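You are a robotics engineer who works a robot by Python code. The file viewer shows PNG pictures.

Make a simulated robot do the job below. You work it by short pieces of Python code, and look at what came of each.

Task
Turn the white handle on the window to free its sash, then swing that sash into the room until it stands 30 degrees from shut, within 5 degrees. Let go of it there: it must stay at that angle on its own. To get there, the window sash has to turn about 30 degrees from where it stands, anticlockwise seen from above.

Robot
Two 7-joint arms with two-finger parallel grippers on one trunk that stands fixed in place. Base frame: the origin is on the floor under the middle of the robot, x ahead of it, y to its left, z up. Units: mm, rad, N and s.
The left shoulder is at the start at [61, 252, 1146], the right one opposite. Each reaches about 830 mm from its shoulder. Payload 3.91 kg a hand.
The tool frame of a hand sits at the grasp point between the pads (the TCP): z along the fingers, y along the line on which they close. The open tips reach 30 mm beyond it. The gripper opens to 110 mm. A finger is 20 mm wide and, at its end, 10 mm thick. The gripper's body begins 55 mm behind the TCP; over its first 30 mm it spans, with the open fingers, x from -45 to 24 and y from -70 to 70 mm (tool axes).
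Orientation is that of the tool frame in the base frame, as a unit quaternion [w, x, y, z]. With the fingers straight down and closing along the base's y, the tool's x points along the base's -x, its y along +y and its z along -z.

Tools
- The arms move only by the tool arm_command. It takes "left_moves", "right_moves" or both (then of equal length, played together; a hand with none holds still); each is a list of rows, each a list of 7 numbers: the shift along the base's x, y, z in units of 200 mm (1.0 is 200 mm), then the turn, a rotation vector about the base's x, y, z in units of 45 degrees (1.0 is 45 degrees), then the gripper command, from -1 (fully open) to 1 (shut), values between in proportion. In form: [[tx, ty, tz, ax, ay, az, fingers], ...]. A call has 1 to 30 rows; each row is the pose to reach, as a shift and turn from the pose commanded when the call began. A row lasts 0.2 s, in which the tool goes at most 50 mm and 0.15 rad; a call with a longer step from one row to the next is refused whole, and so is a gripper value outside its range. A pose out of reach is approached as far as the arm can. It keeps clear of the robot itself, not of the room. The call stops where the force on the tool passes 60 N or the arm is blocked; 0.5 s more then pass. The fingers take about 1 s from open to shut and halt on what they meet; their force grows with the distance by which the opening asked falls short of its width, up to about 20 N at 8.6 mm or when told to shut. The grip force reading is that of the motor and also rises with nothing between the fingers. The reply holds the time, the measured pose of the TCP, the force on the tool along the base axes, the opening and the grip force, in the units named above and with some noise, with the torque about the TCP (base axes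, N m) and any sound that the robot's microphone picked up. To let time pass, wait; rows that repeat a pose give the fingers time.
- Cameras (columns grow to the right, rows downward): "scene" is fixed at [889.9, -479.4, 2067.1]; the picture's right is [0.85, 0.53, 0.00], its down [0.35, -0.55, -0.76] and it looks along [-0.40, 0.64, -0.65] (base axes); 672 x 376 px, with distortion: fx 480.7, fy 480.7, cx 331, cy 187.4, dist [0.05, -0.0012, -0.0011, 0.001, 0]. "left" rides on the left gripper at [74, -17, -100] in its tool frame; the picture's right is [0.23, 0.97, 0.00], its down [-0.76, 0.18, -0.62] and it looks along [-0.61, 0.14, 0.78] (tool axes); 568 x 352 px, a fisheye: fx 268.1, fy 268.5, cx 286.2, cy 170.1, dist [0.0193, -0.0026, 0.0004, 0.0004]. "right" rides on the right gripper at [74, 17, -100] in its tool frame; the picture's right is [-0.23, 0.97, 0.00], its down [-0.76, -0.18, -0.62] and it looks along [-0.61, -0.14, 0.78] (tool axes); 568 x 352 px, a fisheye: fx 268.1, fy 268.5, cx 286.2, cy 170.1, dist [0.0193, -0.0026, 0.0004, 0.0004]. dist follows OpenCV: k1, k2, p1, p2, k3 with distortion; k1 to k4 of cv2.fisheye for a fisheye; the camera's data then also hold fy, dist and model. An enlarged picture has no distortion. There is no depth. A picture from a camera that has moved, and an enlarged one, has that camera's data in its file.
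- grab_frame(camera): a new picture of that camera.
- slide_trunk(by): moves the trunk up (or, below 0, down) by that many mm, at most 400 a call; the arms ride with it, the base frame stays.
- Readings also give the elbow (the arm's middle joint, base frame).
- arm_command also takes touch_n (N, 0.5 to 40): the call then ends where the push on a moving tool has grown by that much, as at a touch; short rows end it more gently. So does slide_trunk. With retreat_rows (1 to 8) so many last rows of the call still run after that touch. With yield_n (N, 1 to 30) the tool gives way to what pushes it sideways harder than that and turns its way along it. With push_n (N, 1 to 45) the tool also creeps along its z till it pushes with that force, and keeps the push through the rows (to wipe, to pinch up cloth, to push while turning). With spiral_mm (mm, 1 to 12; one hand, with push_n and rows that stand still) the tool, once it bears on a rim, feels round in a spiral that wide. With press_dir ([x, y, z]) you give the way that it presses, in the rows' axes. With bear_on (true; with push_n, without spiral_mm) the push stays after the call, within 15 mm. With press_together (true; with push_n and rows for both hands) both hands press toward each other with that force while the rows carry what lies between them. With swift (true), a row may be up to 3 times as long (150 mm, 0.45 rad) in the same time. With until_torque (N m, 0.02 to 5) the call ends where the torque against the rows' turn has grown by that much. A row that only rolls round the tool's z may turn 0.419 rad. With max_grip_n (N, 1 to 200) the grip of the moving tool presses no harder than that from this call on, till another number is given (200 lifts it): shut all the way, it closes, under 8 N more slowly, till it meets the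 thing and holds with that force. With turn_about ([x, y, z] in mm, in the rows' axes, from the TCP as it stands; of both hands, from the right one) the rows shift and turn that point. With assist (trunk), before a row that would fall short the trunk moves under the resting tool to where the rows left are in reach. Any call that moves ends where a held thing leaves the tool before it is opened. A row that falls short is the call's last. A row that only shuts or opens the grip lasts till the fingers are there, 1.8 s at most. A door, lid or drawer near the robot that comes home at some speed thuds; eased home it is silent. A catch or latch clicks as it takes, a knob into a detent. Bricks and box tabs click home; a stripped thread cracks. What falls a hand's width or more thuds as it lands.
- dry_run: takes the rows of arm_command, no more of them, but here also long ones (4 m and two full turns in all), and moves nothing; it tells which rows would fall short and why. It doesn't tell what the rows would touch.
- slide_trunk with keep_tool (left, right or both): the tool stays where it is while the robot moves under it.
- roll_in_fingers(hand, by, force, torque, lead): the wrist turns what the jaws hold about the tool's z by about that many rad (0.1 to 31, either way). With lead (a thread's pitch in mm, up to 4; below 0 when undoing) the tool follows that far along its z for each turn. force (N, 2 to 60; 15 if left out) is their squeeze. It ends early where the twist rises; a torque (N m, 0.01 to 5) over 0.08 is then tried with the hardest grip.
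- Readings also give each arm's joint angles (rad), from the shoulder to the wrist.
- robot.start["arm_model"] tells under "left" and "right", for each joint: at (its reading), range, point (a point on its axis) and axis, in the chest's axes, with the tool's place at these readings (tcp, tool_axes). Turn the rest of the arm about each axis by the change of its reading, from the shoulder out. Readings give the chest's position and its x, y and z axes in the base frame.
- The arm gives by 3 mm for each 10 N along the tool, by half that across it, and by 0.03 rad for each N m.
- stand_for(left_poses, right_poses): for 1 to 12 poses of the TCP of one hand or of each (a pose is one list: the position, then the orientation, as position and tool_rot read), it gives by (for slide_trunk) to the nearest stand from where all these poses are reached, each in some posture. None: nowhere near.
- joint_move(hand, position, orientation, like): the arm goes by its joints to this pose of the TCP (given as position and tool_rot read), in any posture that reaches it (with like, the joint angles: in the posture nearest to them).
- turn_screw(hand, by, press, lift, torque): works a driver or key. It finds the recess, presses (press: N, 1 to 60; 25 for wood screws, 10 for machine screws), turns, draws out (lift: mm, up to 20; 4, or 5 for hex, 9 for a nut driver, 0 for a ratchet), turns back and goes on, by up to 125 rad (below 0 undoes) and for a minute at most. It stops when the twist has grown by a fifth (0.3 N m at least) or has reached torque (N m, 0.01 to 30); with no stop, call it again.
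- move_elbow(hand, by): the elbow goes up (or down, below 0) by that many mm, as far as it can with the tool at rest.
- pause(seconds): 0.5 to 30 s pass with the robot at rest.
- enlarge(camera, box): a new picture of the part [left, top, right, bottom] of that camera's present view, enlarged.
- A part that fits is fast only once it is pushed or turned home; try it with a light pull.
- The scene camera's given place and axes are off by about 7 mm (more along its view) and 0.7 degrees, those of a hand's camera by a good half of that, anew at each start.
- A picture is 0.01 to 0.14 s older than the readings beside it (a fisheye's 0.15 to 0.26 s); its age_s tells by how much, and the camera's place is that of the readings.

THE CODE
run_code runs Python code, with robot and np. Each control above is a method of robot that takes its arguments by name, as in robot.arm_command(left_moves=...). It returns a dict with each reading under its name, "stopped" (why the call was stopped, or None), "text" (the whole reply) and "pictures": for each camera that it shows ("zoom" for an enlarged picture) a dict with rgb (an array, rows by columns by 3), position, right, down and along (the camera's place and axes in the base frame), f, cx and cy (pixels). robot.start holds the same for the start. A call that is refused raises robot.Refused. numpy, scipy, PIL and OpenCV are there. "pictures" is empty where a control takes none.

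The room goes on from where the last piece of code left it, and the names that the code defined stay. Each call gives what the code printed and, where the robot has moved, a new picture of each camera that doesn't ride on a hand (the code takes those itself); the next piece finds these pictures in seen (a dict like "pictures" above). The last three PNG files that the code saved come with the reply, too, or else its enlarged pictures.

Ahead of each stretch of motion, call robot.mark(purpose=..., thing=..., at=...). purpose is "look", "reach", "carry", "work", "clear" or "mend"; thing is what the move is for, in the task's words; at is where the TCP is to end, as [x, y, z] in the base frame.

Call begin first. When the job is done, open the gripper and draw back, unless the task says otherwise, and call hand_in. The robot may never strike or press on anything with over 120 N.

Request:
begin()

```text
The code runs in /workdir/runs/start0.
time_s: 0.0
left_position: [475.6, 251.1, 1329.0]
left_tool_rot: [0.0, 0.001, 1.0, 0.0]
left_contact_force: [0.2, 0.4, 0.2]
left_torque: [0.02, -0.01, -0.01]
left_finger_gap: 109.8
left_grip_force: 0.1
left_joint angles: [2.916, 0.574, -1.862, 1.241, -0.922, 2.011, -2.438]
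left_elbow: [254.5, 408.7, 1372.4]
right_position: [369.7, -252.0, 1323.2]
right_tool_rot: [0.001, 0.0, 1.0, -0.001]
right_contact_force: [-0.4, -0.9, -0.1]
right_torque: [0.01, -0.02, -0.01]
right_finger_gap: 110.2
right_grip_force: 0.1
right_joint angles: [0.19, 2.468, 0.929, 1.646, 2.51, -1.843, 0.77]
right_elbow: [148.9, -441.0, 1407.4]
trunk travel left (down, up): [-409.0, 105.0]
chest position: [43.0, -0.1, 1154.4]
chest axes: [[0.8998, 0.0, -0.4364], [0.0, 1.0, 0.0], [0.4364, 0.0, 0.8998]]
at 0 s; pictures: scene
```

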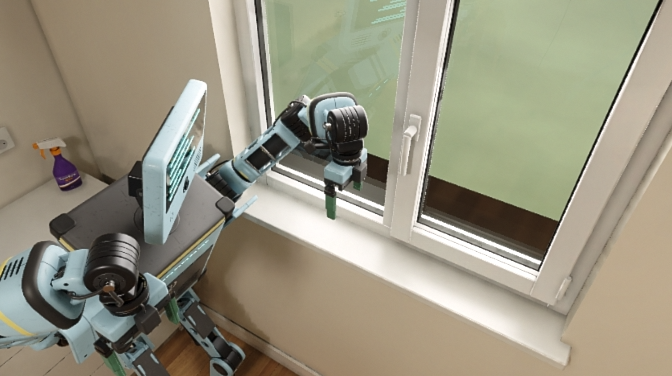

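```python
from PIL import Image
import pprint
print(robot.start.keys())
pprint.pprint(robot.start["arm_model"])
p=robot.start["pictures"]["scene"]
print({k:v for k,v in p.items() if k!='rgb'})
r=robot.grab_frame(camera="scene")
Image.fromarray(r["pictures"]["scene"]["rgb"]).resize((1344,752),Image.LANCZOS).save("scene.png")
r=robot.grab_frame(camera="left"); pl=r["pictures"]["left"]; Image.fromarray(pl["rgb"]).resize((1136,704),Image.LANCZOS).save("l.png")
print({k:v for k,v in pl.items() if k!='rgb'})
r=robot.grab_frame(camera="right"); pr=r["pictures"]["right"]; Image.fromarray(pr["rgb"]).resize((1136,704),Image.LANCZOS).save("r.png")
print({k:v for k,v in pr.items() if k!='rgb'})
```

```text
dict_keys(['stopped', 'text', 'time_s', 'left_position', 'left_tool_rot', 'left_contact_force', 'left_torque', 'left_finger_gap', 'left_grip_force', 'left_joint angles', 'left_elbow', 'right_position', 'right_tool_rot', 'right_contact_force', 'right_torque', 'right_finger_gap', 'right_grip_force', 'right_joint angles', 'right_elbow', 'trunk travel left (down, up)', 'chest position', 'chest axes', 'pictures', 'arm_model'])
{'left': {'at': [2.91714,
                 0.57404,
                 -1.86279,
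                 1.24145,
                 -0.92188,
                 2.00992,
                 -2.43822],
          'axis': [[0.0, -1.0, 0.0],
                   [-0.9749, 0.0, 0.2225],
                   [-0.1868, -0.5431, -0.8186],
                   [0.8989, 0.2417, -0.3655],
                   [-0.4355, 0.5853, -0.6839],
                   [0.582, 0.7627, 0.2822],
                   [-0.4364, 0.0001, 0.8997]],
          'point': [[20.0, 182.0, 0.0],
                    [20.0, 252.0, 0.0],
                    [38.7, 306.2, 81.7],
                    [94.1, 408.6, 285.7],
                    [138.3, 374.3, 371.9],
                    [229.3, 252.0, 514.8],
                    [253.3, 252.0, 465.3]],
          'range': [[-1.15192, 2.96706],
                    [-0.40143, 2.56563],
                    [-2.56563, 2.56563],
                    [0.03491, 2.51327],
                    [-2.86234, 2.86234],
                    [-2.00713, 2.00713],
                    [-3.00197, 3.00197]],
          'slides': [False, False, False, False, False, False, False],
          'tcp': [312.2, 252.0, 343.8],
          'tool_axes': [[-0.8997, 0.0, -0.4364],
                        [0.0, 1.0, -0.0001],
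                        [0.4364, -0.0001, -0.8997]]},
 'right': {'at': [0.19024,
                  2.46807,
                  0.92764,
                  1.64619,
                  2.50996,
                  -1.84307,
                  0.77021],
           'axis': [[0.0, -1.0, 0.0],
                    [-0.982, 0.0, -0.1891],
                    [-0.1478, -0.6238, 0.7675],
                    [-0.8565, 0.4687, 0.216],
                    [0.5042, 0.6707, 0.544],
                    [0.6262, -0.7177, 0.3045],
                    [0.4372, -0.0001, -0.8994]],
           'point': [[20.0, -182.0, 0.0],
                     [20.0, -252.0, 0.0],
                     [5.2, -314.3, 76.6],
                     [-14.4, -440.8, 273.5],
                     [31.9, -392.2, 351.3],
                     [137.2, -252.0, 465.0],
                     [161.3, -252.1, 415.5]],
           'range': [[-1.15192, 2.96706],
                     [-0.40143, 2.56563],
                     [-2.56563, 2.56563],
                     [0.03491, 2.51327],
                     [-2.86234, 2.86234],
                     [-2.00713, 2.00713],
                     [-3.00197, 3.00197]],
           'slides': [False, False, False, False, False, False, False],
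           'tcp': [220.3, -252.1, 294.1],
           'tool_axes': [[-0.8994, 0.0, -0.4372],
                         [0.0, 1.0, -0.0001],
                         [0.4372, -0.0001, -0.8994]]}}
{'position': array([ 889.9, -479.4, 2067.1]), 'right': array([0.8467, 0.532 , 0.    ]), 'down': array([ 0.3476, -0.5532, -0.7571]), 'along': array([-0.4028,  0.641 , -0.6533]), 'f': 480.7, 'cx': 331.0, 'cy': 187.4, 'fy': 480.7, 'dist': array([ 0.05  , -0.0012, -0.0011,  0.001 ,  0.    ]), 'model': 'radial', 'age_s': 0.032}
{'position': array([ 398.4,  235. , 1428. ]), 'right': array([-2.274e-01,  9.738e-01, -6.000e-04]), 'down': array([0.7616, 0.1782, 0.6231]), 'along': array([ 0.607 ,  0.1413, -0.7821]), 'f': 268.1, 'cx': 286.2, 'cy': 170.1, 'fy': 268.5, 'dist': array([ 0.0193, -0.0026,  0.0004,  0.0004]), 'model': 'fisheye', 'age_s': 0.199}
{'position': array([ 295.8, -235.1, 1423.6]), 'right': array([ 2.276e-01,  9.737e-01, -8.000e-04]), 'down': array([ 0.7613, -0.1774,  0.6237]), 'along': array([ 0.6072, -0.1426, -0.7816]), 'f': 268.1, 'cx': 286.2, 'cy': 170.1, 'fy': 268.5, 'dist': array([ 0.0193, -0.0026,  0.0004,  0.0004]), 'model': 'fisheye', 'age_s': 0.206}
at 0 s; pictures: scene.png, l.png, r.png
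```

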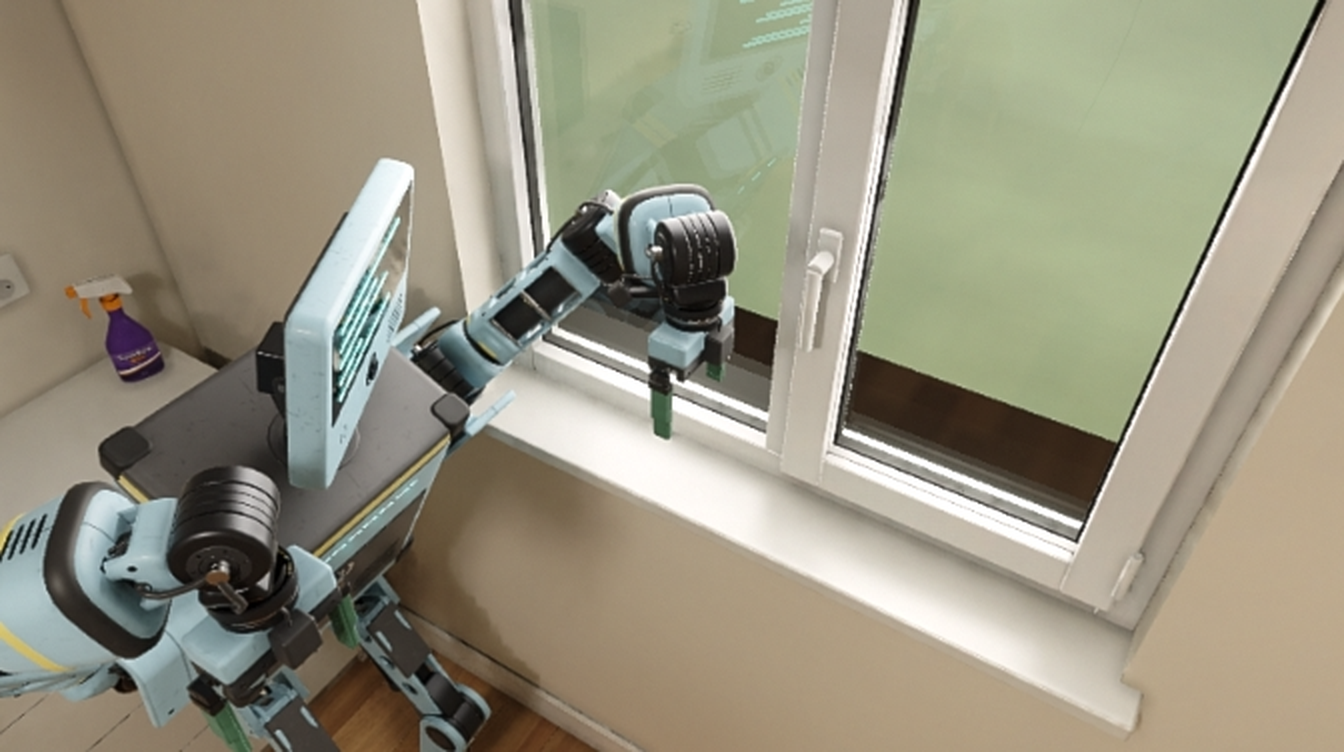

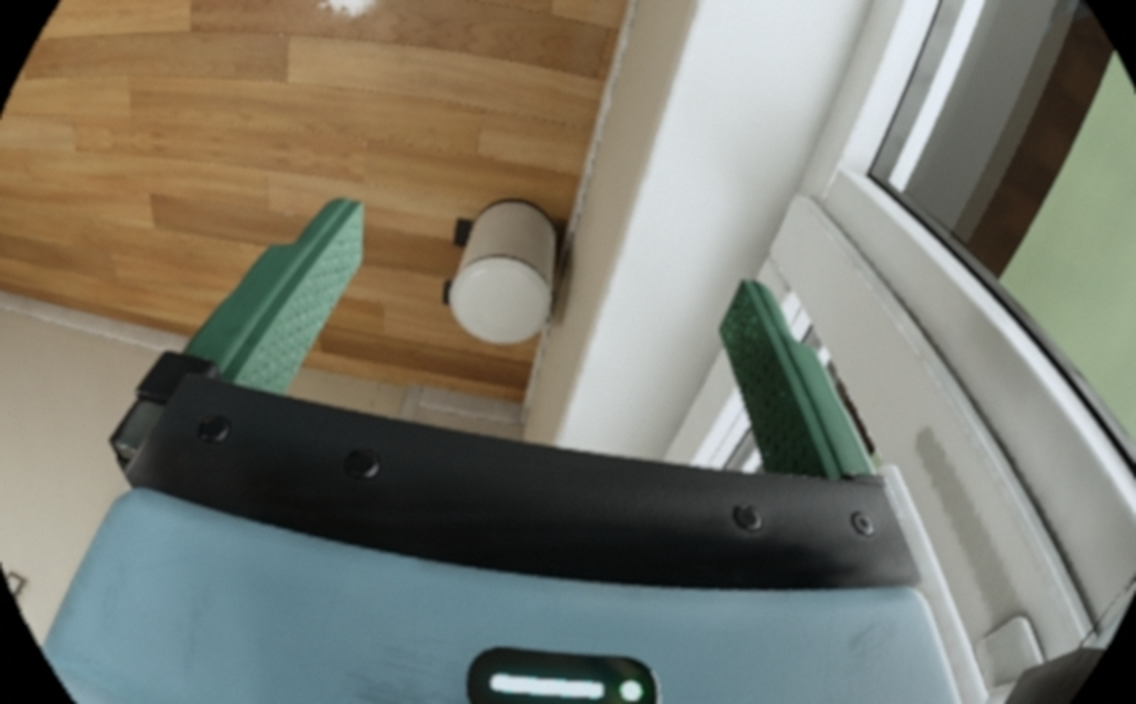

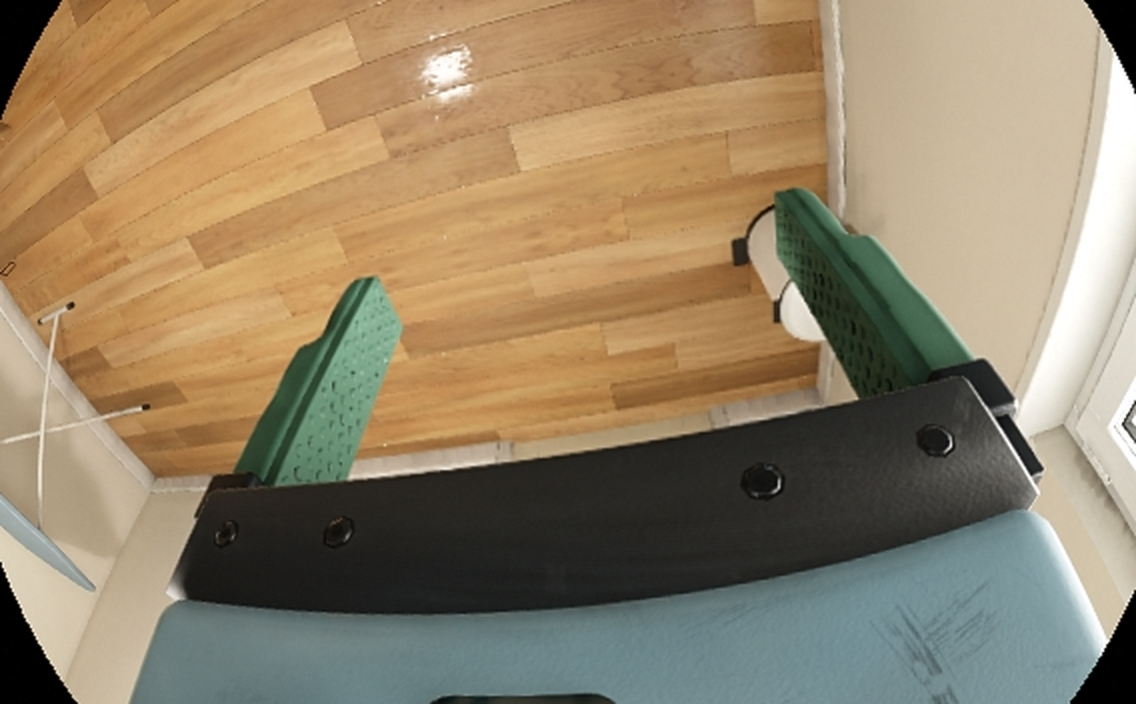

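```python
z1=robot.enlarge(camera="scene",box=[370,100,450,190])["pictures"]["zoom"]
z2=robot.enlarge(camera="scene",box=[500,230,620,376])["pictures"]["zoom"]
z3=robot.enlarge(camera="left",box=[400,190,568,352])["pictures"]["zoom"]
for z in (z1,z2,z3): print(z['rgb'].shape,{k:v for k,v in z.items() if k!='rgb'})
```

```text
(378, 672, 3) {'position': array([ 889.9, -479.4, 2067.1]), 'right': array([0.8467, 0.532 , 0.    ]), 'down': array([ 0.3476, -0.5532, -0.7571]), 'along': array([-0.4028,  0.641 , -0.6533]), 'f': 2020.7, 'cx': 4.9, 'cy': 366.4, 'age_s': 0.032}
(378, 672, 3) {'position': array([ 889.9, -479.4, 2067.1]), 'right': array([0.8467, 0.532 , 0.    ]), 'down': array([ 0.3476, -0.5532, -0.7571]), 'along': array([-0.4028,  0.641 , -0.6533]), 'f': 1257.8, 'cx': -208.7, 'cy': -109.9, 'age_s': 0.032}
(568, 568, 3) {'position': array([ 398.4,  235. , 1428. ]), 'right': array([-2.274e-01,  9.738e-01, -6.000e-04]), 'down': array([0.7616, 0.1782, 0.6231]), 'along': array([ 0.607 ,  0.1413, -0.7821]), 'f': 275.0, 'cx': -21.9, 'cy': -21.9, 'age_s': 0.199}
at 0 s; pictures: 005_zoom.png, 006_zoom.png, 007_zoom.png
```

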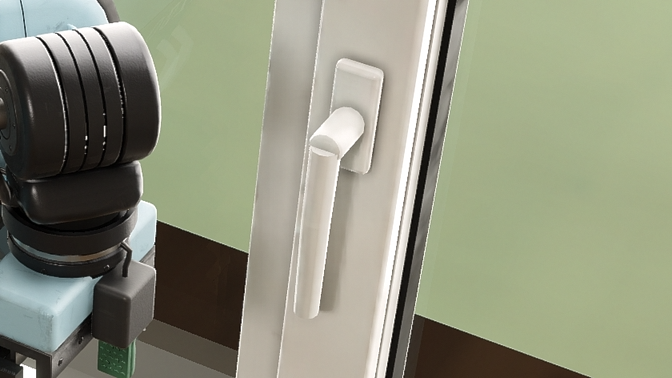

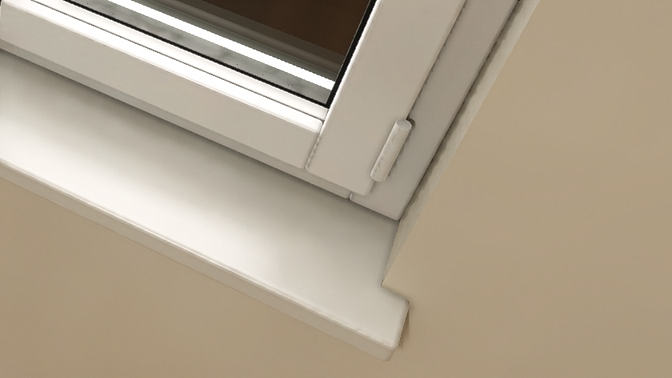

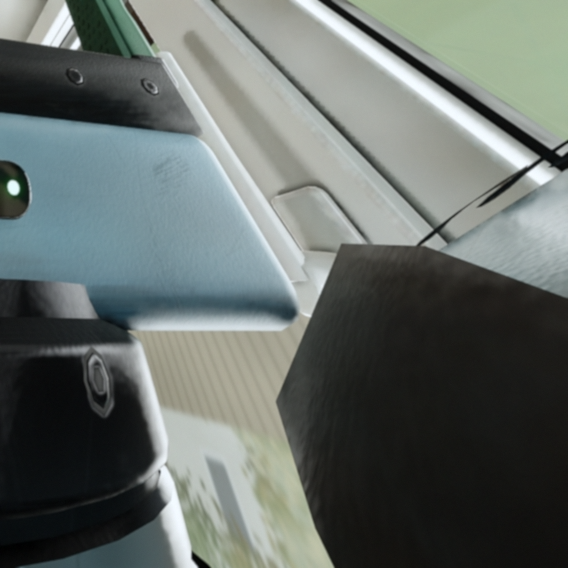

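```python
import cv2
np.set_printoptions(precision=3,suppress=True)
def ray(p,u,v):
    fy=p.get('fy',p['f'])
    K=np.array([[p['f'],0,p['cx']],[0,fy,p['cy']],[0,0,1.]])
    pt=np.array([[[u,v]]],float)
    m=p.get('model')
    if m=='fisheye':
        xd=(u-p['cx'])/p['f']; yd=(v-p['cy'])/fy; td=np.hypot(xd,yd); k=p['dist']; t=td
        for _ in range(30): t=td/(1+k[0]*t**2+k[1]*t**4+k[2]*t**6+k[3]*t**8)
        c=np.array([np.sin(t)*xd/td,np.sin(t)*yd/td,np.cos(t)])
    elif m=='radial':
        x,y=cv2.undistortPoints(pt,K,np.array(p['dist']))[0,0]; c=np.array([x,y,1])
    else: c=np.array([(u-p['cx'])/p['f'],(v-p['cy'])/fy,1])
    d=c[0]*np.array(p['right'])+c[1]*np.array(p['down'])+c[2]*np.array(p['along'])
    return np.array(p['position'],float),d/np.linalg.norm(d)
def proj(p,X):
    d=np.array(X,float)-p['position']; c=np.array([d@p['right'],d@p['down'],d@p['along']]); fy=p.get('fy',p['f']); m=p.get('model')
    if m=='fisheye':
        r=np.hypot(c[0],c[1]); t=np.arctan2(r,c[2]); k=p['dist']; td=t*(1+k[0]*t**2+k[1]*t**4+k[2]*t**6+k[3]*t**8)
        return np.array([p['cx']+p['f']*td*c[0]/r,p['cy']+fy*td*c[1]/r])
    if m=='radial':
        K=np.array([[p['f'],0,p['cx']],[0,fy,p['cy']],[0,0,1.]])
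        return cv2.projectPoints(c[None],np.zeros(3),np.zeros(3),K,np.array(p['dist']))[0][0,0]
    return np.array([p['cx']+p['f']*c[0]/c[2],p['cy']+fy*c[1]/c[2]])
def tri(*rays):
    A=np.zeros((3,3));b=np.zeros(3)
    for o,d in rays:
        M=np.eye(3)-np.outer(d,d);A+=M;b+=M@o
    X=np.linalg.solve(A,b)
    return X,[round(float(np.linalg.norm(np.cross(X-o,d))),1) for o,d in rays]
def onplane(r,n,c):
    o,d=r;n=np.array(n,float);return o+d*(c-o@n)/(d@n)
ps=robot.start["pictures"]["scene"]
print("tip",tri(ray(z1,306,314),ray(z3,163,58)))
print("plate br",tri(ray(z1,367,173),ray(z3,273,197)))
print("sash corner",tri(ray(ps,781/2,470/2),ray(pl,800/2,198/2)))
z4=robot.enlarge(camera="scene",box=[360,190,450,260])["pictures"]["zoom"]
z5=robot.enlarge(camera="left",box=[360,60,470,170])["pictures"]["zoom"]
z6=robot.enlarge(camera="right",box=[480,150,568,270])["pictures"]["zoom"]
```

```text
tip (array([ 542.55 ,  414.577, 1298.376]), [1.8, 1.8])
plate br (array([ 555.124,  450.298, 1382.125]), [0.7, 0.7])
sash corner (array([ 514.163,  455.547, 1027.894]), [3.6, 3.6])
at 0 s; pictures: 008_zoom.png, 009_zoom.png, 010_zoom.png
```

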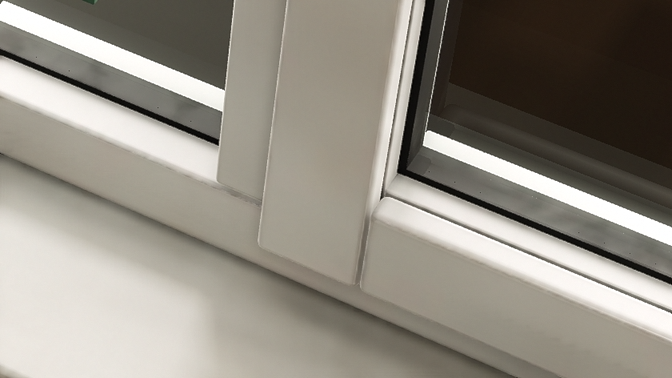

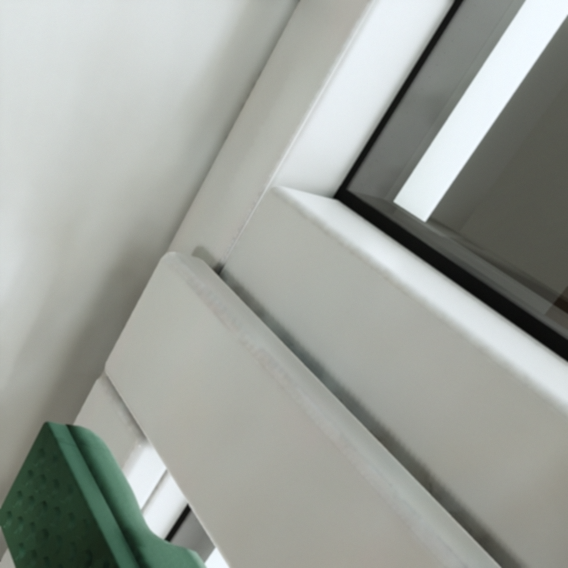

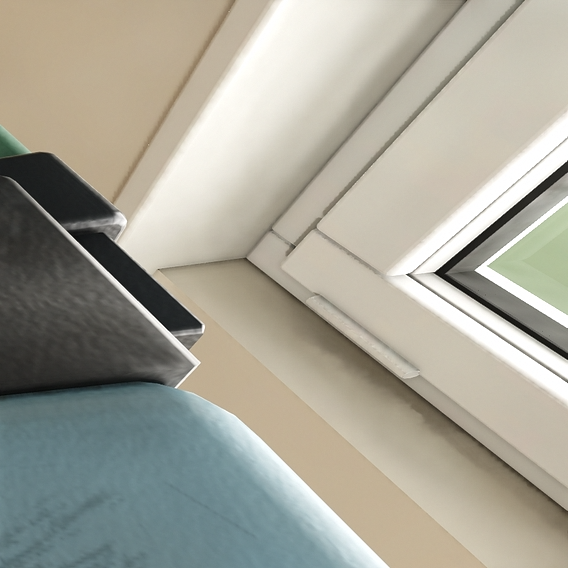

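```python
for n,a,b in [("hinge top",(404,123),(414,372)),("hinge bot",(378,177),(310,299)),("sash corner",(368,194),(283,266)),("joint bot",(306,167),(316,229)),("joint top",(323,122),(388,276)),("glass corner",(328,106),(437,273)),("frame/sill corner",(398,220),(246,258)),("wall/sill corner",(382,285),(158,268))]:
    print(n,tri(ray(z2,*a),ray(z6,*b)))
for n,a,b in [("sash BL",(259,245),(168,254)),("joint bot",(357,285),(105,373)),("mullion corner",(217,181),(274,187)),("joint top",(372,213),(146,440))]:
    print(n,tri(ray(z4,*a),ray(z5,*b)))
# directions of horizontal lines in the scene picture
for z in (1027,):
    A=onplane(ray(z4,259,245),[0,0,1],z);B=onplane(ray(z2,368,194),[0,0,1],z);print(A,B,np.degrees(np.arctan2(*(B-A)[1::-1])))
    A=onplane(ray(z4,357,285),[0,0,1],z);B=onplane(ray(z2,306,167),[0,0,1],z);print(A,B,np.degrees(np.arctan2(*(B-A)[1::-1])))
# calibration check with the finger tips
for s in (-1,1):
    print(proj(ps,[475.6,251.1+s*60,1299]),proj(z1,[475.6,251.1+s*60,1299]),proj(ps,[369.7,-252+s*60,1293]))
z7=robot.enlarge(camera="scene",box=[300,160,390,230])["pictures"]["zoom"]
for s in (-1,1):
    for dx in (-10,10):
        for dy in (55,65): print(s,dx,dy,proj(z7,[475.6+dx,251.1+s*dy,1299]))
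z8=robot.enlarge(camera="scene",box=[385,110,435,180])["pictures"]["zoom"]
```

```text
hinge top (array([ 974.999,  457.021, 1140.396]), [3.7, 3.7])
hinge bot (array([ 975.778,  451.707, 1063.003]), [2.9, 2.9])
sash corner (array([ 975.198,  461.864, 1024.578]), [3.7, 3.7])
joint bot (array([ 914.608,  459.147, 1026.228]), [2.5, 2.5])
joint top (array([ 914.216,  465.71 , 1084.388]), [1.3, 1.3])
glass corner (array([ 911.448,  491.665, 1086.865]), [2.8, 2.8])
frame/sill corner (array([1011.429,  477.69 ,  988.484]), [3.4, 3.4])
wall/sill corner (array([1015.348,  395.879,  984.737]), [3.4, 3.4])
sash BL (array([ 514.676,  454.036, 1026.849]), [2.7, 2.7])
joint bot (array([ 573.262,  454.16 , 1028.029]), [2.3, 2.3])
mullion corner (array([ 476.706,  474.849, 1038.537]), [2.5, 2.5])
joint top (array([ 574.53 ,  455.465, 1083.058]), [1.9, 1.9])
[ 514.19   450.585 1027.   ] [ 976.214  455.022 1027.   ] 0.550326597580473
[ 572.553  452.171 1027.   ] [ 915.52   455.342 1027.   ] 0.5298333437961058
[333.592 216.543] [ 15.787 488.909] [122.819 372.589]
[359.539 187.485] [124.826 366.767] [176.244 319.91 ]
-1 -10 55 [260.961 289.174]
-1 -10 65 [248.419 303.042]
-1 10 55 [300.948 306.628]
-1 10 65 [288.549 320.701]
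1 -10 55 [389.895 146.605]
1 -10 65 [400.853 134.488]
1 10 55 [428.357 162.022]
1 10 65 [439.181 149.737]
at 0 s; pictures: 011_zoom.png, 012_zoom.png
```

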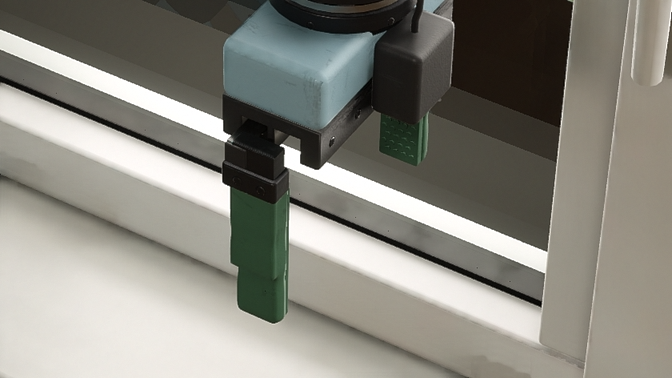

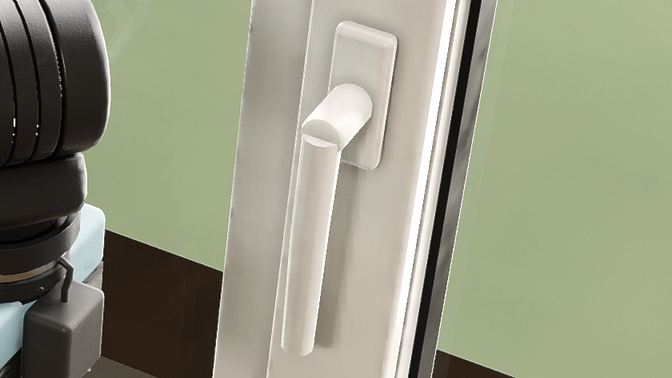

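```python
from scipy.spatial.transform import Rotation as Ro, Slerp
from scipy.optimize import least_squares
def q2R(q): return Ro.from_quat([q[1],q[2],q[3],q[0]]).as_matrix()
def R2q(R):
    q=Ro.from_matrix(R).as_quat(); return [float(q[3]),float(q[0]),float(q[1]),float(q[2])]
AM=robot.start['arm_model']
def fk(q,side='left',cp=None,ca=None):
    m=AM[side]
    cp=np.array(robot.start['chest position'] if cp is None else cp); C=np.array(robot.start['chest axes'] if ca is None else ca).T
    R=np.eye(3);t=np.zeros(3);pts=[]
    for i in range(7):
        p=np.array(m['point'][i]);a=np.array(m['axis'][i]);a=a/np.linalg.norm(a)
        pts.append(R@p+t)
        Ri=Ro.from_rotvec(a*(q[i]-m['at'][i])).as_matrix()
        t=R@(p-Ri@p)+t;R=R@Ri
    tcp=R@np.array(m['tcp'])+t;T=R@np.array(m['tool_axes']).T
    return cp+C@tcp,C@T,np.array([cp+C@p for p in pts])
q0=np.array(robot.start['left_joint angles'])
print(fk(q0))
# window layout
for n,uv,y in [("left reveal edge",(417/2,0),396),("left reveal edge",(466/2,310/2),396),("left glass",(527/2,0),500),("left glass",(548/2,240/2),500),("sill front",(490/2,428/2),360)]:
    print(n,onplane(ray(ps,*uv),[0,1,0],y))
for n,uv,y in [("plate TL",(336,27),447),("plate TR",(396,45),447),("plate BR",(377,170),447),("neck base",(351,104),447),("neck end",(320,137),405),("tip",(297,349),410)]:
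    print(n,onplane(ray(z8,*uv),[0,1,0],y), onplane(ray(z8,*uv),[1,0,0],543.5))
r=robot.dry_run(left_moves=[[0.2,0.2,0.2,0,0,-1,-1]])
print(r)
```

```text
(array([ 473.993,  251.954, 1327.283]), array([[-1.   , -0.   , -0.001],
       [-0.   ,  1.   ,  0.   ],
       [ 0.001,  0.   , -1.   ]]), array([[  60.996,  181.9  , 1145.672],
       [  60.996,  251.9  , 1145.672],
       [ 113.552,  306.097, 1210.967],
       [ 252.595,  408.482, 1370.211],
       [ 330.012,  374.205, 1428.462],
       [ 474.282,  251.934, 1517.327],
       [ 474.201,  251.94 , 1462.313]]))
left reveal edge [ -22.466  396.    1627.565]
left reveal edge [ -29.35   396.    1141.793]
left glass [  67.973  500.    1614.23 ]
left glass [  65.5    500.    1249.176]
sill front [ 18.634 360.    934.764]
plate TL [ 528.827  447.    1450.85 ] [ 543.5    409.355 1475.892]
plate TR [ 557.343  447.    1451.277] [ 543.5    485.563 1425.642]
plate BR [ 556.852  447.    1384.782] [ 543.5    484.139 1357.428]
neck base [ 540.423  447.    1414.546] [ 543.5    438.842 1420.292]
neck end [ 544.18   405.    1422.692] [ 543.5    406.74  1421.424]
tip [ 543.896  410.    1300.424] [ 543.5    411.018 1299.546]
{'stopped': None, 'text': 'left hand would fall short: row 1 (row 1: joint 1, 6 at its end (1 is at the shoulder); short by 41.0 mm and 0.454 rad; the last pose is in reach with the trunk moved by 50.0 mm; with assist the robot looks for a place from which the rows are in reach)', 'left hand would fall short': 'row 1 (row 1: joint 1, 6 at its end (1 is at the shoulder); short by 41.0 mm and 0.454 rad; the last pose is in reach with the trunk moved by 50.0 mm; with assist the robot looks for a place from which the rows are in reach)', 'pictures': {}}
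at 0 s; pictures: scene
```

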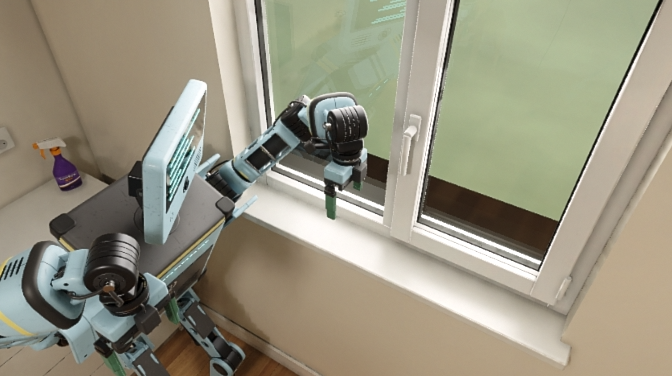

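```python
import time
Rx=np.array([[0,0,1],[0,-1,0],[1,0,0]],float).T  # tool x up, z ahead
print(np.linalg.det(Rx))
t=time.time()
for z in (1146,1420):
    for x in (780,820,840,860,880,900,920):
        r=robot.stand_for(left_poses=[[x,252,z]+R2q(Rx)])
        print(z,x,r['text'])
print(time.time()-t)
```

```text
1.0
1146 780 by: -100.0
1146 820 by: -100.0
1146 840 by: -100.0
1146 860 by: -100.0
1146 880 by: None
1146 900 by: None
1146 920 by: None
1420 780 by: 0.0
1420 820 by: None
1420 840 by: None
1420 860 by: None
1420 880 by: None
1420 900 by: None
1420 920 by: None
1.7885661125183105
at 0 s; pictures: scene
```

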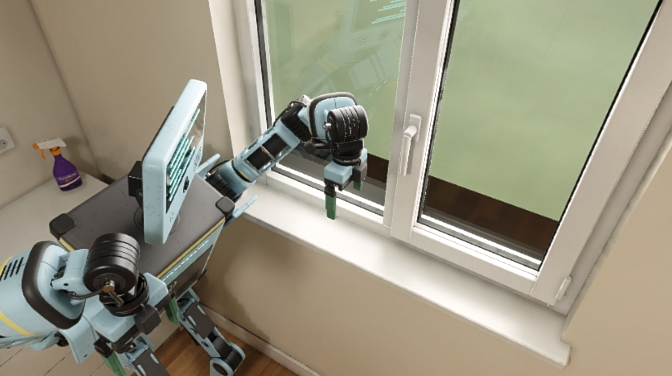

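```python
S=np.array([61,252,1146.])
for el in (0,20,30,45,60,80):
    u=np.array([np.cos(np.radians(el)),0,np.sin(np.radians(el))])
    out=[]
    for flip in (1,-1):
      R=np.array([flip*np.array([0,1,0]),np.cross(u,flip*np.array([0,1,0])),u]).T
      o=[]
      for d in (780,800,810,820,830,840,860,880,900,920):
        r=robot.stand_for(left_poses=[[float(v) for v in S+d*u]+R2q(R)]); o.append((d,r.get('by')))
      print(el,flip,o)
```

```text
0 1 [(780, -100.0), (800, -100.0), (810, -100.0), (820, None), (830, None), (840, None), (860, None), (880, None), (900, None), (920, None)]
0 -1 [(780, -100.0), (800, -100.0), (810, -100.0), (820, None), (830, None), (840, None), (860, None), (880, None), (900, None), (920, None)]
20 1 [(780, 0.0), (800, 0.0), (810, None), (820, None), (830, None), (840, None), (860, None), (880, None), (900, None), (920, None)]
20 -1 [(780, 0.0), (800, 0.0), (810, None), (820, None), (830, None), (840, None), (860, None), (880, None), (900, None), (920, None)]
30 1 [(780, 0.0), (800, 0.0), (810, None), (820, None), (830, None), (840, None), (860, None), (880, None), (900, None), (920, None)]
30 -1 [(780, 0.0), (800, 0.0), (810, None), (820, None), (830, None), (840, None), (860, None), (880, None), (900, None), (920, None)]
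45 1 [(780, 100.0), (800, 100.0), (810, 100.0), (820, 100.0), (830, None), (840, None), (860, None), (880, None), (900, None), (920, None)]
45 -1 [(780, 100.0), (800, 100.0), (810, 100.0), (820, 100.0), (830, None), (840, None), (860, None), (880, None), (900, None), (920, None)]
60 1 [(780, 100.0), (800, 100.0), (810, 100.0), (820, 100.0), (830, 100.0), (840, 100.0), (860, 100.0), (880, None), (900, None), (920, None)]
60 -1 [(780, 100.0), (800, 100.0), (810, 100.0), (820, 100.0), (830, 100.0), (840, 100.0), (860, 100.0), (880, None), (900, None), (920, None)]
80 1 [(780, 100.0), (800, 100.0), (810, 100.0), (820, 100.0), (830, 100.0), (840, 100.0), (860, 100.0), (880, 100.0), (900, None), (920, None)]
80 -1 [(780, 100.0), (800, 100.0), (810, 100.0), (820, 100.0), (830, 100.0), (840, 100.0), (860, 100.0), (880, 100.0), (900, None), (920, None)]
at 0 s; pictures: scene
```

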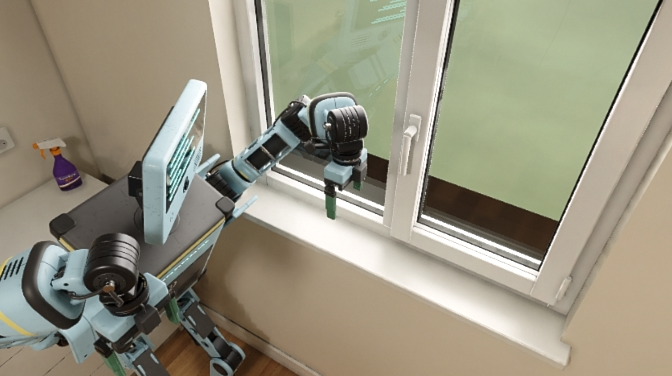

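```python
m=AM['left']; RG=np.array(m['range']); AT=np.array(m['at']); AX=np.array(m['axis']);AX/=np.linalg.norm(AX,axis=1)[:,None]; PT=np.array(m['point'])
CP=np.array(robot.start['chest position']); CA=np.array(robot.start['chest axes']).T
def rot(a,t):
    K=np.array([[0,-a[2],a[1]],[a[2],0,-a[0]],[-a[1],a[0],0]]);return np.eye(3)+np.sin(t)*K+(1-np.cos(t))*K@K
TC=np.array(m['tcp']);TA=np.array(m['tool_axes']).T
def fkJ(q):
    R=CA.copy();t=CP.copy();P=[];A=[]
    for i in range(7):
        P.append(R@PT[i]+t);A.append(R@AX[i])
        Ri=rot(AX[i],q[i]-AT[i]);t=R@(PT[i]-Ri@PT[i])+t;R=R@Ri
    p=R@TC+t;T=R@TA;P=np.array(P);A=np.array(A)
    J=np.vstack([np.cross(A,p-P).T/300,A.T])
    return p,T,P,J
def logR(R):
    return Ro.from_matrix(R).as_rotvec()
for q4 in (0.035,0.2,0.3,0.4,0.5,0.6,0.7,0.8,1.0):
    q=q0.copy();q[3]=q4;P=fkJ(q)[2];print(q4,np.linalg.norm(P[5]-P[1]))
print(fkJ(np.zeros(7))[:3])
def ik(p,R,q,it=40,lim=True):
    q=q.copy()
    for _ in range(it):
        pp,T,P,J=fkJ(q);e=np.r_[(p-pp)/300,logR(R@T.T)]
        if np.linalg.norm(e)<1e-4: break
        W=np.ones(7)
        for k in range(3):
            Jw=J*W;dq=W*(Jw.T@np.linalg.solve(Jw@Jw.T+1e-4*np.eye(6),e))
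            s=np.abs(dq).max()
            if s>0.3:dq*=0.3/s
            bad=((q+dq<RG[:,0])&(q<=RG[:,0]+1e-6))|((q+dq>RG[:,1])&(q>=RG[:,1]-1e-6))
            if not (bad&(W>0)).any():break
            W[bad]=0
        q=np.clip(q+dq,RG[:,0],RG[:,1])
    return q,np.linalg.norm(e)
PIV=np.array([544,410,1418.]);HNG=np.array([977,452,0.])
EX,EY,EZ=np.eye(3)
def pose(a,b,flip,r,off,h,s):
    # a: lean along lever, b: lean about lever, h: handle angle, s: sash angle (deg)
    a,b,h,s=np.radians([a,b,h,s])
    e1=-EZ;n=np.cos(b)*EY+np.sin(b)*EX
    z=np.sin(a)*e1+np.cos(a)*n;x=flip*(-np.cos(a)*e1+np.sin(a)*n);R=np.array([x,np.cross(z,x),z]).T
    p=r*e1-off*z
    Rh=rot(-EY,h);p=PIV+Rh@p;R=Rh@R
    Rs=rot(EZ,s);return HNG+Rs@(p-HNG),Rs@R
rng=np.random.default_rng(0)
def sols(p,R,n=40):
    out=[]
    for _ in range(n):
        q,e=ik(p,R,rng.uniform(RG[:,0],RG[:,1]),60)
        if e<1e-3: out.append(q)
    return out
def marg(q): return np.minimum(q-RG[:,0],RG[:,1]-q).min()
for flip in (1,-1):
  for a,b in ((50,20),(45,30),(55,10),(35,45),(20,20),(0,30)):
    s=sols(*pose(a,b,flip,65,10,0,0))
    s.sort(key=lambda q:-marg(q))
    print(flip,a,b,len(s))
    seenb=set()
    for q in s:
        k=(np.sign(q[5]),q[1]>1.57)
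        if k in seenb: continue
        seenb.add(k);print('   ',q,round(marg(q),2),fkJ(q)[2][3].round())
```

```text
0.035 640.9733362680836
0.2 642.8223613690561
0.3 641.8176616353775
0.4 639.2112018703658
0.5 635.0095157089567
0.6 629.2231462040975
0.7 621.8666211674449
0.8 612.9584191750118
1.0 590.5803848888008
(array([-301.195,  252.044,  398.787]), array([[-0.9  , -0.   , -0.436],
       [-0.   ,  1.   ,  0.   ],
       [ 0.436,  0.   , -0.9  ]]), array([[  60.996,  181.9  , 1145.672],
       [  60.996,  251.9  , 1145.672],
       [  17.397,  251.9  , 1055.882],
       [ -57.254,  251.932,  833.165],
       [-127.148,  252.005,  757.825],
       [-218.294,  252.014,  569.796],
       [-242.277,  252.02 ,  520.285]]))
1 50 20 19
    [ 2.308 -0.319  0.73   1.154  1.476  1.846  0.193] 0.08 [ 364.  166. 1258.]
    [ 2.319 -0.332  0.761  1.154 -1.692 -1.829 -2.947] 0.06 [ 362.  163. 1260.]
    [-0.216  2.562  1.151  1.154 -1.704  2.001  1.442] 0.0 [ 252.  411. 1369.]
    [-0.205  2.566  1.13   1.154  1.453 -1.991 -1.698] 0.0 [ 251.  410. 1371.]
1 45 30 23
    [ 2.17  -0.252  0.481  1.328  1.752  1.909 -0.002] 0.1 [ 379.  183. 1220.]
    [ 2.908  0.679 -1.884  1.329  1.319 -1.962 -1.779] 0.05 [ 243.  439. 1354.]
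    [-0.065  2.531  0.952  1.328  1.523 -1.801 -1.754] 0.03 [ 218.  423. 1386.]
    [-0.059  2.534  0.941  1.328 -1.611  1.795  1.388] 0.03 [ 217.  422. 1387.]
1 55 10 15
    [ 2.402 -0.281  0.858  0.963  1.35   1.91   0.423] 0.1 [ 357.  182. 1285.]
    [ 2.504 -0.345  1.124  0.963 -2.009 -1.791 -2.676] 0.06 [ 341.  165. 1306.]
1 35 45 24
    [-0.017  2.373  1.001  1.596 -1.794  1.655  1.305] 0.19 [ 191.  465. 1368.]
    [ 0.025  2.394  0.934  1.596  1.384 -1.617 -1.828] 0.17 [ 185.  460. 1375.]
    [ 2.865  0.84  -1.748  1.596 -1.996  1.853  1.238] 0.1 [ 228.  480. 1324.]
    [ 2.01  -0.125  0.26   1.596 -0.996 -1.975  2.956] 0.03 [ 392.  218. 1171.]
1 20 20 17
    [ 1.89  -0.238  0.213  1.539  1.72   1.656  0.129] 0.16 [ 387.  180. 1132.]
    [-0.154  2.538  0.979  1.539 -2.057  1.961  1.616] 0.03 [ 239.  420. 1373.]
    [ 2.949  0.623 -2.099  1.54   1.038 -1.996 -1.547] 0.01 [ 244.  425. 1365.]
    [-0.109  2.565  0.904  1.539  1.14  -1.917 -1.502] 0.0 [ 232.  413. 1383.]
1 0 30 20
    [ 1.688  0.262 -0.275  1.841  2.294  1.789  0.28 ] 0.22 [ 376.  330. 1067.]
    [-0.098  2.447  0.858  1.841  0.746 -1.871 -1.46 ] 0.12 [ 219.  448. 1366.]
    [-0.142  2.42   0.923  1.841 -2.439  1.902  1.645] 0.11 [ 224.  454. 1356.]
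    [ 2.874  0.78  -2.042  1.841  0.587 -1.972 -1.596] 0.03 [ 240.  467. 1329.]
-1 50 20 23
    [ 2.273 -0.278  0.635  1.154 -1.584 -1.903  0.19 ] 0.1 [ 370.  178. 1250.]
    [ 2.334 -0.345  0.798  1.153  1.42   1.808 -2.944] 0.06 [ 360.  160. 1264.]
    [-0.214  2.563  1.147  1.153 -1.701  2.    -1.699] 0.0 [ 252.  411. 1369.]
    [-0.222  2.56   1.163  1.154  1.429 -2.007  1.441] 0.0 [ 253.  412. 1368.]
-1 45 30 24
    [ 2.198 -0.299  0.564  1.328 -1.463 -1.85  -0.011] 0.1 [ 374.  169. 1227.]
    [ 2.883  0.684 -1.84   1.328 -1.851  1.983 -1.786] 0.02 [ 247.  440. 1350.]
    [-0.263  2.456  1.309  1.328 -1.856  1.986 -1.787] 0.02 [ 248.  440. 1349.]
    [-0.284  2.452  1.345  1.328  1.261 -2.004  1.349] 0.0 [ 251.  441. 1345.]
-1 55 10 12
    [ 2.868 -0.355  1.958  0.963 -2.681 -1.526  0.724] 0.05 [ 283.  162. 1379.]
    [ 2.938 -0.32   2.132  0.963  0.308  1.495 -2.343] 0.03 [ 271.  171. 1393.]
-1 35 45 28
    [-0.139  2.329  1.19   1.595  1.249 -1.755  1.277] 0.24 [ 209.  474. 1346.]
    [-0.184  2.318  1.256  1.595 -1.926  1.788 -1.876] 0.22 [ 215.  477. 1339.]
    [ 2.816  0.844 -1.677  1.596  1.109 -1.885  1.222] 0.12 [ 234.  481. 1317.]
    [ 2.948  0.826 -1.871  1.596 -1.933  1.795 -1.879] 0.02 [ 216.  477. 1338.]
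-1 20 20 25
    [ 1.87  -0.074  0.026  1.539 -1.243 -1.829  0.171] 0.18 [ 394.  228. 1125.]
    [ 1.878  0.068 -0.131  1.539  2.067  1.969 -2.905] 0.04 [ 394.  271. 1127.]
    [-0.154  2.538  0.98   1.539 -2.058  1.961 -1.526] 0.03 [ 239.  420. 1373.]
    [-0.136  2.549  0.949  1.539  1.107 -1.944  1.625] 0.02 [ 236.  418. 1377.]
-1 0 30 25
    [ 1.653  0.092 -0.123  1.841 -0.993 -1.64   0.165] 0.37 [ 381.  279. 1054.]
    [ 1.68   0.233 -0.248  1.841  2.267  1.764 -2.884] 0.12 [ 377.  321. 1064.]
    [-0.136  2.423  0.915  1.841  0.708 -1.898  1.65 ] 0.11 [ 224.  453. 1357.]
    [-0.049  2.483  0.783  1.841 -2.345  1.832 -1.418] 0.08 [ 212.  439. 1378.]
at 0 s; pictures: none, as the robot has not moved
```

```python
def ikc(p,R,q,it=8):
    # IK plus null-space push from the joint limits
    q,e=ik(p,R,q)
    for _ in range(it):
        J=fkJ(q)[3];n=np.linalg.svd(J)[2][-1]
        g=1/(q-RG[:,0]+0.05)**3-1/(RG[:,1]-q+0.05)**3
        st=np.clip(0.002*(g@n),-0.02,0.02)
        q,e=ik(p,R,np.clip(q+st*n,RG[:,0],RG[:,1]))
    return q,e
def sim(a0,a1,a2,b,flip,r,off,qs,verbose=False,it=3):
    q,e=ikc(*pose(a0,b,flip,r,off,0,0),qs,60);out=[(0,0,q,e)]
    for h in np.arange(7.5,91,7.5):
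        q,e=ikc(*pose(a0+(a1-a0)*h/90,b,flip,r,off,h,0),q,it);out.append((h,0,q,e))
    for s in np.arange(3,31,3):
        q,e=ikc(*pose(a1+(a2-a1)*s/30,b,flip,r,off,90,s),q,it);out.append((90,s,q,e))
    if verbose:
        for h,s,q,e in out: P=fkJ(q)[2];print(h,s,q,round(e,3),P[3].round(),P[5].round())
    Q=np.array([o[2] for o in out])
    return dict(err=round(max(o[3] for o in out),3),m0=round(marg(Q[0]),2),mm=round(min(marg(q) for q in Q),2),q4=round(Q[-1,3],2),ey=round(max(fkJ(q)[2][3,1] for q in Q)),trav=np.abs(np.diff(Q,axis=0)).sum().round(1))
qs=np.array([2.17,-0.25,0.48,1.33,1.75,1.91,0.0])
for a,b in ((50,20),(45,25),(45,30),(42,30),(40,35),(35,40)):
    for r in (60,75):
        print(a,b,r,sim(a,a,a,b,1,r,8,qs))
print(sim(45,45,45,30,1,65,8,qs,True,0))
print(sim(20,45,45,30,1,65,8,qs,True,0))
```

```text
50 20 60 {'err': np.float64(0.0), 'm0': np.float64(0.11), 'mm': np.float64(0.08), 'q4': np.float64(0.69), 'ey': 198, 'trav': np.float64(8.7)}
50 20 75 {'err': np.float64(0.0), 'm0': np.float64(0.11), 'mm': np.float64(0.09), 'q4': np.float64(0.56), 'ey': 209, 'trav': np.float64(8.7)}
45 25 60 {'err': np.float64(0.0), 'm0': np.float64(0.12), 'mm': np.float64(0.12), 'q4': np.float64(0.6), 'ey': 228, 'trav': np.float64(8.8)}
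45 25 75 {'err': np.float64(0.0), 'm0': np.float64(0.12), 'mm': np.float64(0.12), 'q4': np.float64(0.42), 'ey': 234, 'trav': np.float64(8.9)}
45 30 60 {'err': np.float64(0.0), 'm0': np.float64(0.12), 'mm': np.float64(0.12), 'q4': np.float64(0.7), 'ey': 227, 'trav': np.float64(8.8)}
45 30 75 {'err': np.float64(0.0), 'm0': np.float64(0.12), 'mm': np.float64(0.12), 'q4': np.float64(0.57), 'ey': 234, 'trav': np.float64(8.8)}
42 30 60 {'err': np.float64(0.0), 'm0': np.float64(0.13), 'mm': np.float64(0.13), 'q4': np.float64(0.6), 'ey': 239, 'trav': np.float64(8.9)}
42 30 75 {'err': np.float64(0.0), 'm0': np.float64(0.13), 'mm': np.float64(0.13), 'q4': np.float64(0.41), 'ey': 243, 'trav': np.float64(9.1)}
40 35 60 {'err': np.float64(0.0), 'm0': np.float64(0.14), 'mm': np.float64(0.14), 'q4': np.float64(0.64), 'ey': 242, 'trav': np.float64(9.0)}
40 35 75 {'err': np.float64(0.0), 'm0': np.float64(0.14), 'mm': np.float64(0.14), 'q4': np.float64(0.48), 'ey': 244, 'trav': np.float64(9.1)}
35 40 60 {'err': np.float64(0.0), 'm0': np.float64(0.16), 'mm': np.float64(0.16), 'q4': np.float64(0.59), 'ey': 245, 'trav': np.float64(9.3)}
35 40 75 {'err': np.float64(0.0), 'm0': np.float64(0.16), 'mm': np.float64(0.16), 'q4': np.float64(0.38), 'ey': 246, 'trav': np.float64(9.5)}
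0 0 [ 2.183 -0.279  0.531  1.33   1.711  1.872 -0.008] 0.0 [ 377.  175. 1223.] [ 474.  289. 1493.]
7.5 0 [ 2.153 -0.303  0.537  1.404  1.772  1.799  0.052] 0.0 [ 377.  167. 1213.] [ 465.  289. 1483.]
15.0 0 [ 2.123 -0.326  0.541  1.473  1.835  1.722  0.112] 0.0 [ 377.  160. 1203.] [ 457.  289. 1472.]
22.5 0 [ 2.091 -0.347  0.545  1.536  1.899  1.64   0.17 ] 0.0 [ 377.  153. 1193.] [ 451.  289. 1461.]
30.0 0 [ 2.058 -0.366  0.547  1.593  1.964  1.554  0.228] 0.0 [ 376.  147. 1182.] [ 446.  289. 1448.]
37.5 0 [ 2.023 -0.382  0.549  1.642  2.029  1.463  0.287] 0.0 [ 376.  142. 1172.] [ 443.  289. 1435.]
45.0 0 [ 1.988 -0.396  0.55   1.684  2.094  1.367  0.346] 0.0 [ 375.  138. 1160.] [ 441.  289. 1422.]
52.5 0 [ 1.949 -0.401  0.543  1.718  2.162  1.271  0.41 ] 0.0 [ 374.  136. 1148.] [ 442.  289. 1408.]
60.0 0 [ 1.907 -0.399  0.53   1.742  2.228  1.173  0.48 ] 0.0 [ 374.  136. 1135.] [ 444.  289. 1395.]
67.5 0 [ 1.871 -0.401  0.526  1.758  2.284  1.063  0.548] 0.0 [ 374.  136. 1124.] [ 448.  289. 1382.]
75.0 0 [ 1.837 -0.4    0.521  1.765  2.331  0.947  0.623] 0.0 [ 373.  136. 1114.] [ 453.  289. 1370.]
82.5 0 [ 1.809 -0.399  0.521  1.762  2.367  0.822  0.699] 0.0 [ 372.  136. 1105.] [ 460.  289. 1358.]
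90.0 0 [ 1.787 -0.399  0.526  1.749  2.388  0.69   0.782] 0.0 [ 371.  137. 1098.] [ 469.  289. 1348.]
90 3 [ 1.754 -0.398  0.441  1.718  2.207  0.692  0.965] 0.0 [ 369.  135. 1089.] [ 478.  262. 1348.]
90 6 [ 1.734 -0.4    0.372  1.674  2.027  0.707  1.136] 0.0 [ 367.  132. 1084.] [ 489.  237. 1348.]
90 9 [ 1.726 -0.401  0.311  1.617  1.858  0.738  1.297] 0.0 [ 366.  131. 1082.] [ 501.  211. 1348.]
90 12 [ 1.728 -0.401  0.259  1.545  1.704  0.784  1.443] 0.0 [ 365.  129. 1084.] [ 514.  187. 1348.]
90 15 [ 1.741 -0.401  0.217  1.46   1.567  0.843  1.574] 0.0 [ 366.  128. 1088.] [ 529.  163. 1348.]
90 18 [ 1.764 -0.398  0.178  1.359  1.454  0.916  1.691] 0.0 [ 367.  128. 1095.] [ 544.  140. 1348.]
90 21 [ 1.8   -0.391  0.144  1.239  1.363  1.001  1.796] 0.0 [ 369.  129. 1107.] [ 561.  118. 1348.]
90 24 [ 1.852 -0.384  0.117  1.095  1.29   1.096  1.895] 0.0 [ 371.  131. 1122.] [ 579.   96. 1348.]
90 27 [ 1.924 -0.376  0.099  0.916  1.233  1.2    1.997] 0.0 [ 373.  132. 1145.] [ 598.   76. 1348.]
90 30 [ 2.035 -0.366  0.092  0.665  1.193  1.321  2.12 ] 0.0 [ 372.  135. 1179.] [ 619.   57. 1348.]
{'err': np.float64(0.0), 'm0': np.float64(0.12), 'mm': np.float64(0.0), 'q4': np.float64(0.67), 'ey': 175, 'trav': np.float64(8.8)}
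0 0 [ 1.857 -0.143  0.134  1.657  1.972  1.745  0.013] 0.0 [ 391.  208. 1121.] [ 451.  249. 1421.]
7.5 0 [ 1.844 -0.154  0.151  1.668  2.003  1.695  0.119] 0.0 [ 391.  205. 1116.] [ 452.  251. 1415.]
15.0 0 [ 1.831 -0.164  0.167  1.679  2.036  1.64   0.222] 0.0 [ 390.  202. 1112.] [ 453.  254. 1410.]
22.5 0 [ 1.819 -0.173  0.182  1.689  2.069  1.582  0.32 ] 0.0 [ 389.  200. 1108.] [ 453.  256. 1405.]
30.0 0 [ 1.807 -0.181  0.197  1.7    2.104  1.519  0.414] 0.0 [ 388.  198. 1104.] [ 454.  259. 1400.]
37.5 0 [ 1.794 -0.188  0.211  1.71   2.14   1.453  0.503] 0.0 [ 387.  196. 1100.] [ 455.  262. 1394.]
45.0 0 [ 1.781 -0.192  0.225  1.72   2.177  1.382  0.589] 0.0 [ 386.  195. 1096.] [ 456.  265. 1388.]
52.5 0 [ 1.768 -0.196  0.237  1.729  2.215  1.307  0.67 ] 0.0 [ 386.  194. 1091.] [ 457.  269. 1382.]
60.0 0 [ 1.753 -0.198  0.249  1.738  2.253  1.227  0.749] 0.0 [ 385.  194. 1086.] [ 458.  272. 1376.]
67.5 0 [ 1.738 -0.198  0.259  1.744  2.291  1.143  0.824] 0.0 [ 384.  194. 1082.] [ 460.  276. 1369.]
75.0 0 [ 1.723 -0.196  0.269  1.749  2.327  1.054  0.897] 0.0 [ 383.  195. 1076.] [ 462.  280. 1362.]
82.5 0 [ 1.707 -0.193  0.279  1.751  2.362  0.959  0.969] 0.0 [ 382.  196. 1071.] [ 465.  284. 1355.]
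90.0 0 [ 1.692 -0.188  0.288  1.749  2.392  0.859  1.04 ] 0.0 [ 381.  198. 1066.] [ 469.  289. 1348.]
90 3 [ 1.694 -0.245  0.269  1.718  2.234  0.831  1.118] 0.0 [ 378.  179. 1068.] [ 478.  262. 1348.]
90 6 [ 1.698 -0.294  0.251  1.674  2.069  0.813  1.215] 0.0 [ 374.  163. 1071.] [ 489.  237. 1348.]
90 9 [ 1.705 -0.331  0.228  1.617  1.903  0.813  1.331] 0.0 [ 371.  150. 1074.] [ 501.  211. 1348.]
90 12 [ 1.715 -0.352  0.199  1.546  1.748  0.838  1.454] 0.0 [ 370.  143. 1079.] [ 514.  187. 1348.]
90 15 [ 1.732 -0.36   0.164  1.46   1.613  0.888  1.575] 0.0 [ 370.  139. 1084.] [ 529.  163. 1348.]
90 18 [ 1.758 -0.362  0.128  1.359  1.502  0.955  1.686] 0.0 [ 371.  138. 1093.] [ 544.  140. 1348.]
90 21 [ 1.796 -0.36   0.096  1.239  1.412  1.035  1.789] 0.0 [ 372.  138. 1105.] [ 561.  118. 1348.]
90 24 [ 1.849 -0.357  0.07   1.095  1.339  1.124  1.887] 0.0 [ 374.  138. 1121.] [ 579.   96. 1348.]
90 27 [ 1.922 -0.354  0.052  0.916  1.281  1.222  1.989] 0.0 [ 375.  138. 1144.] [ 598.   76. 1348.]
90 30 [ 2.034 -0.351  0.045  0.665  1.24   1.336  2.114] 0.0 [ 374.  139. 1179.] [ 619.   57. 1348.]
{'err': np.float64(0.0), 'm0': np.float64(0.26), 'mm': np.float64(0.04), 'q4': np.float64(0.67), 'ey': 208, 'trav': np.float64(7.5)}
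at 0 s; pictures: none, as the robot has not moved
```

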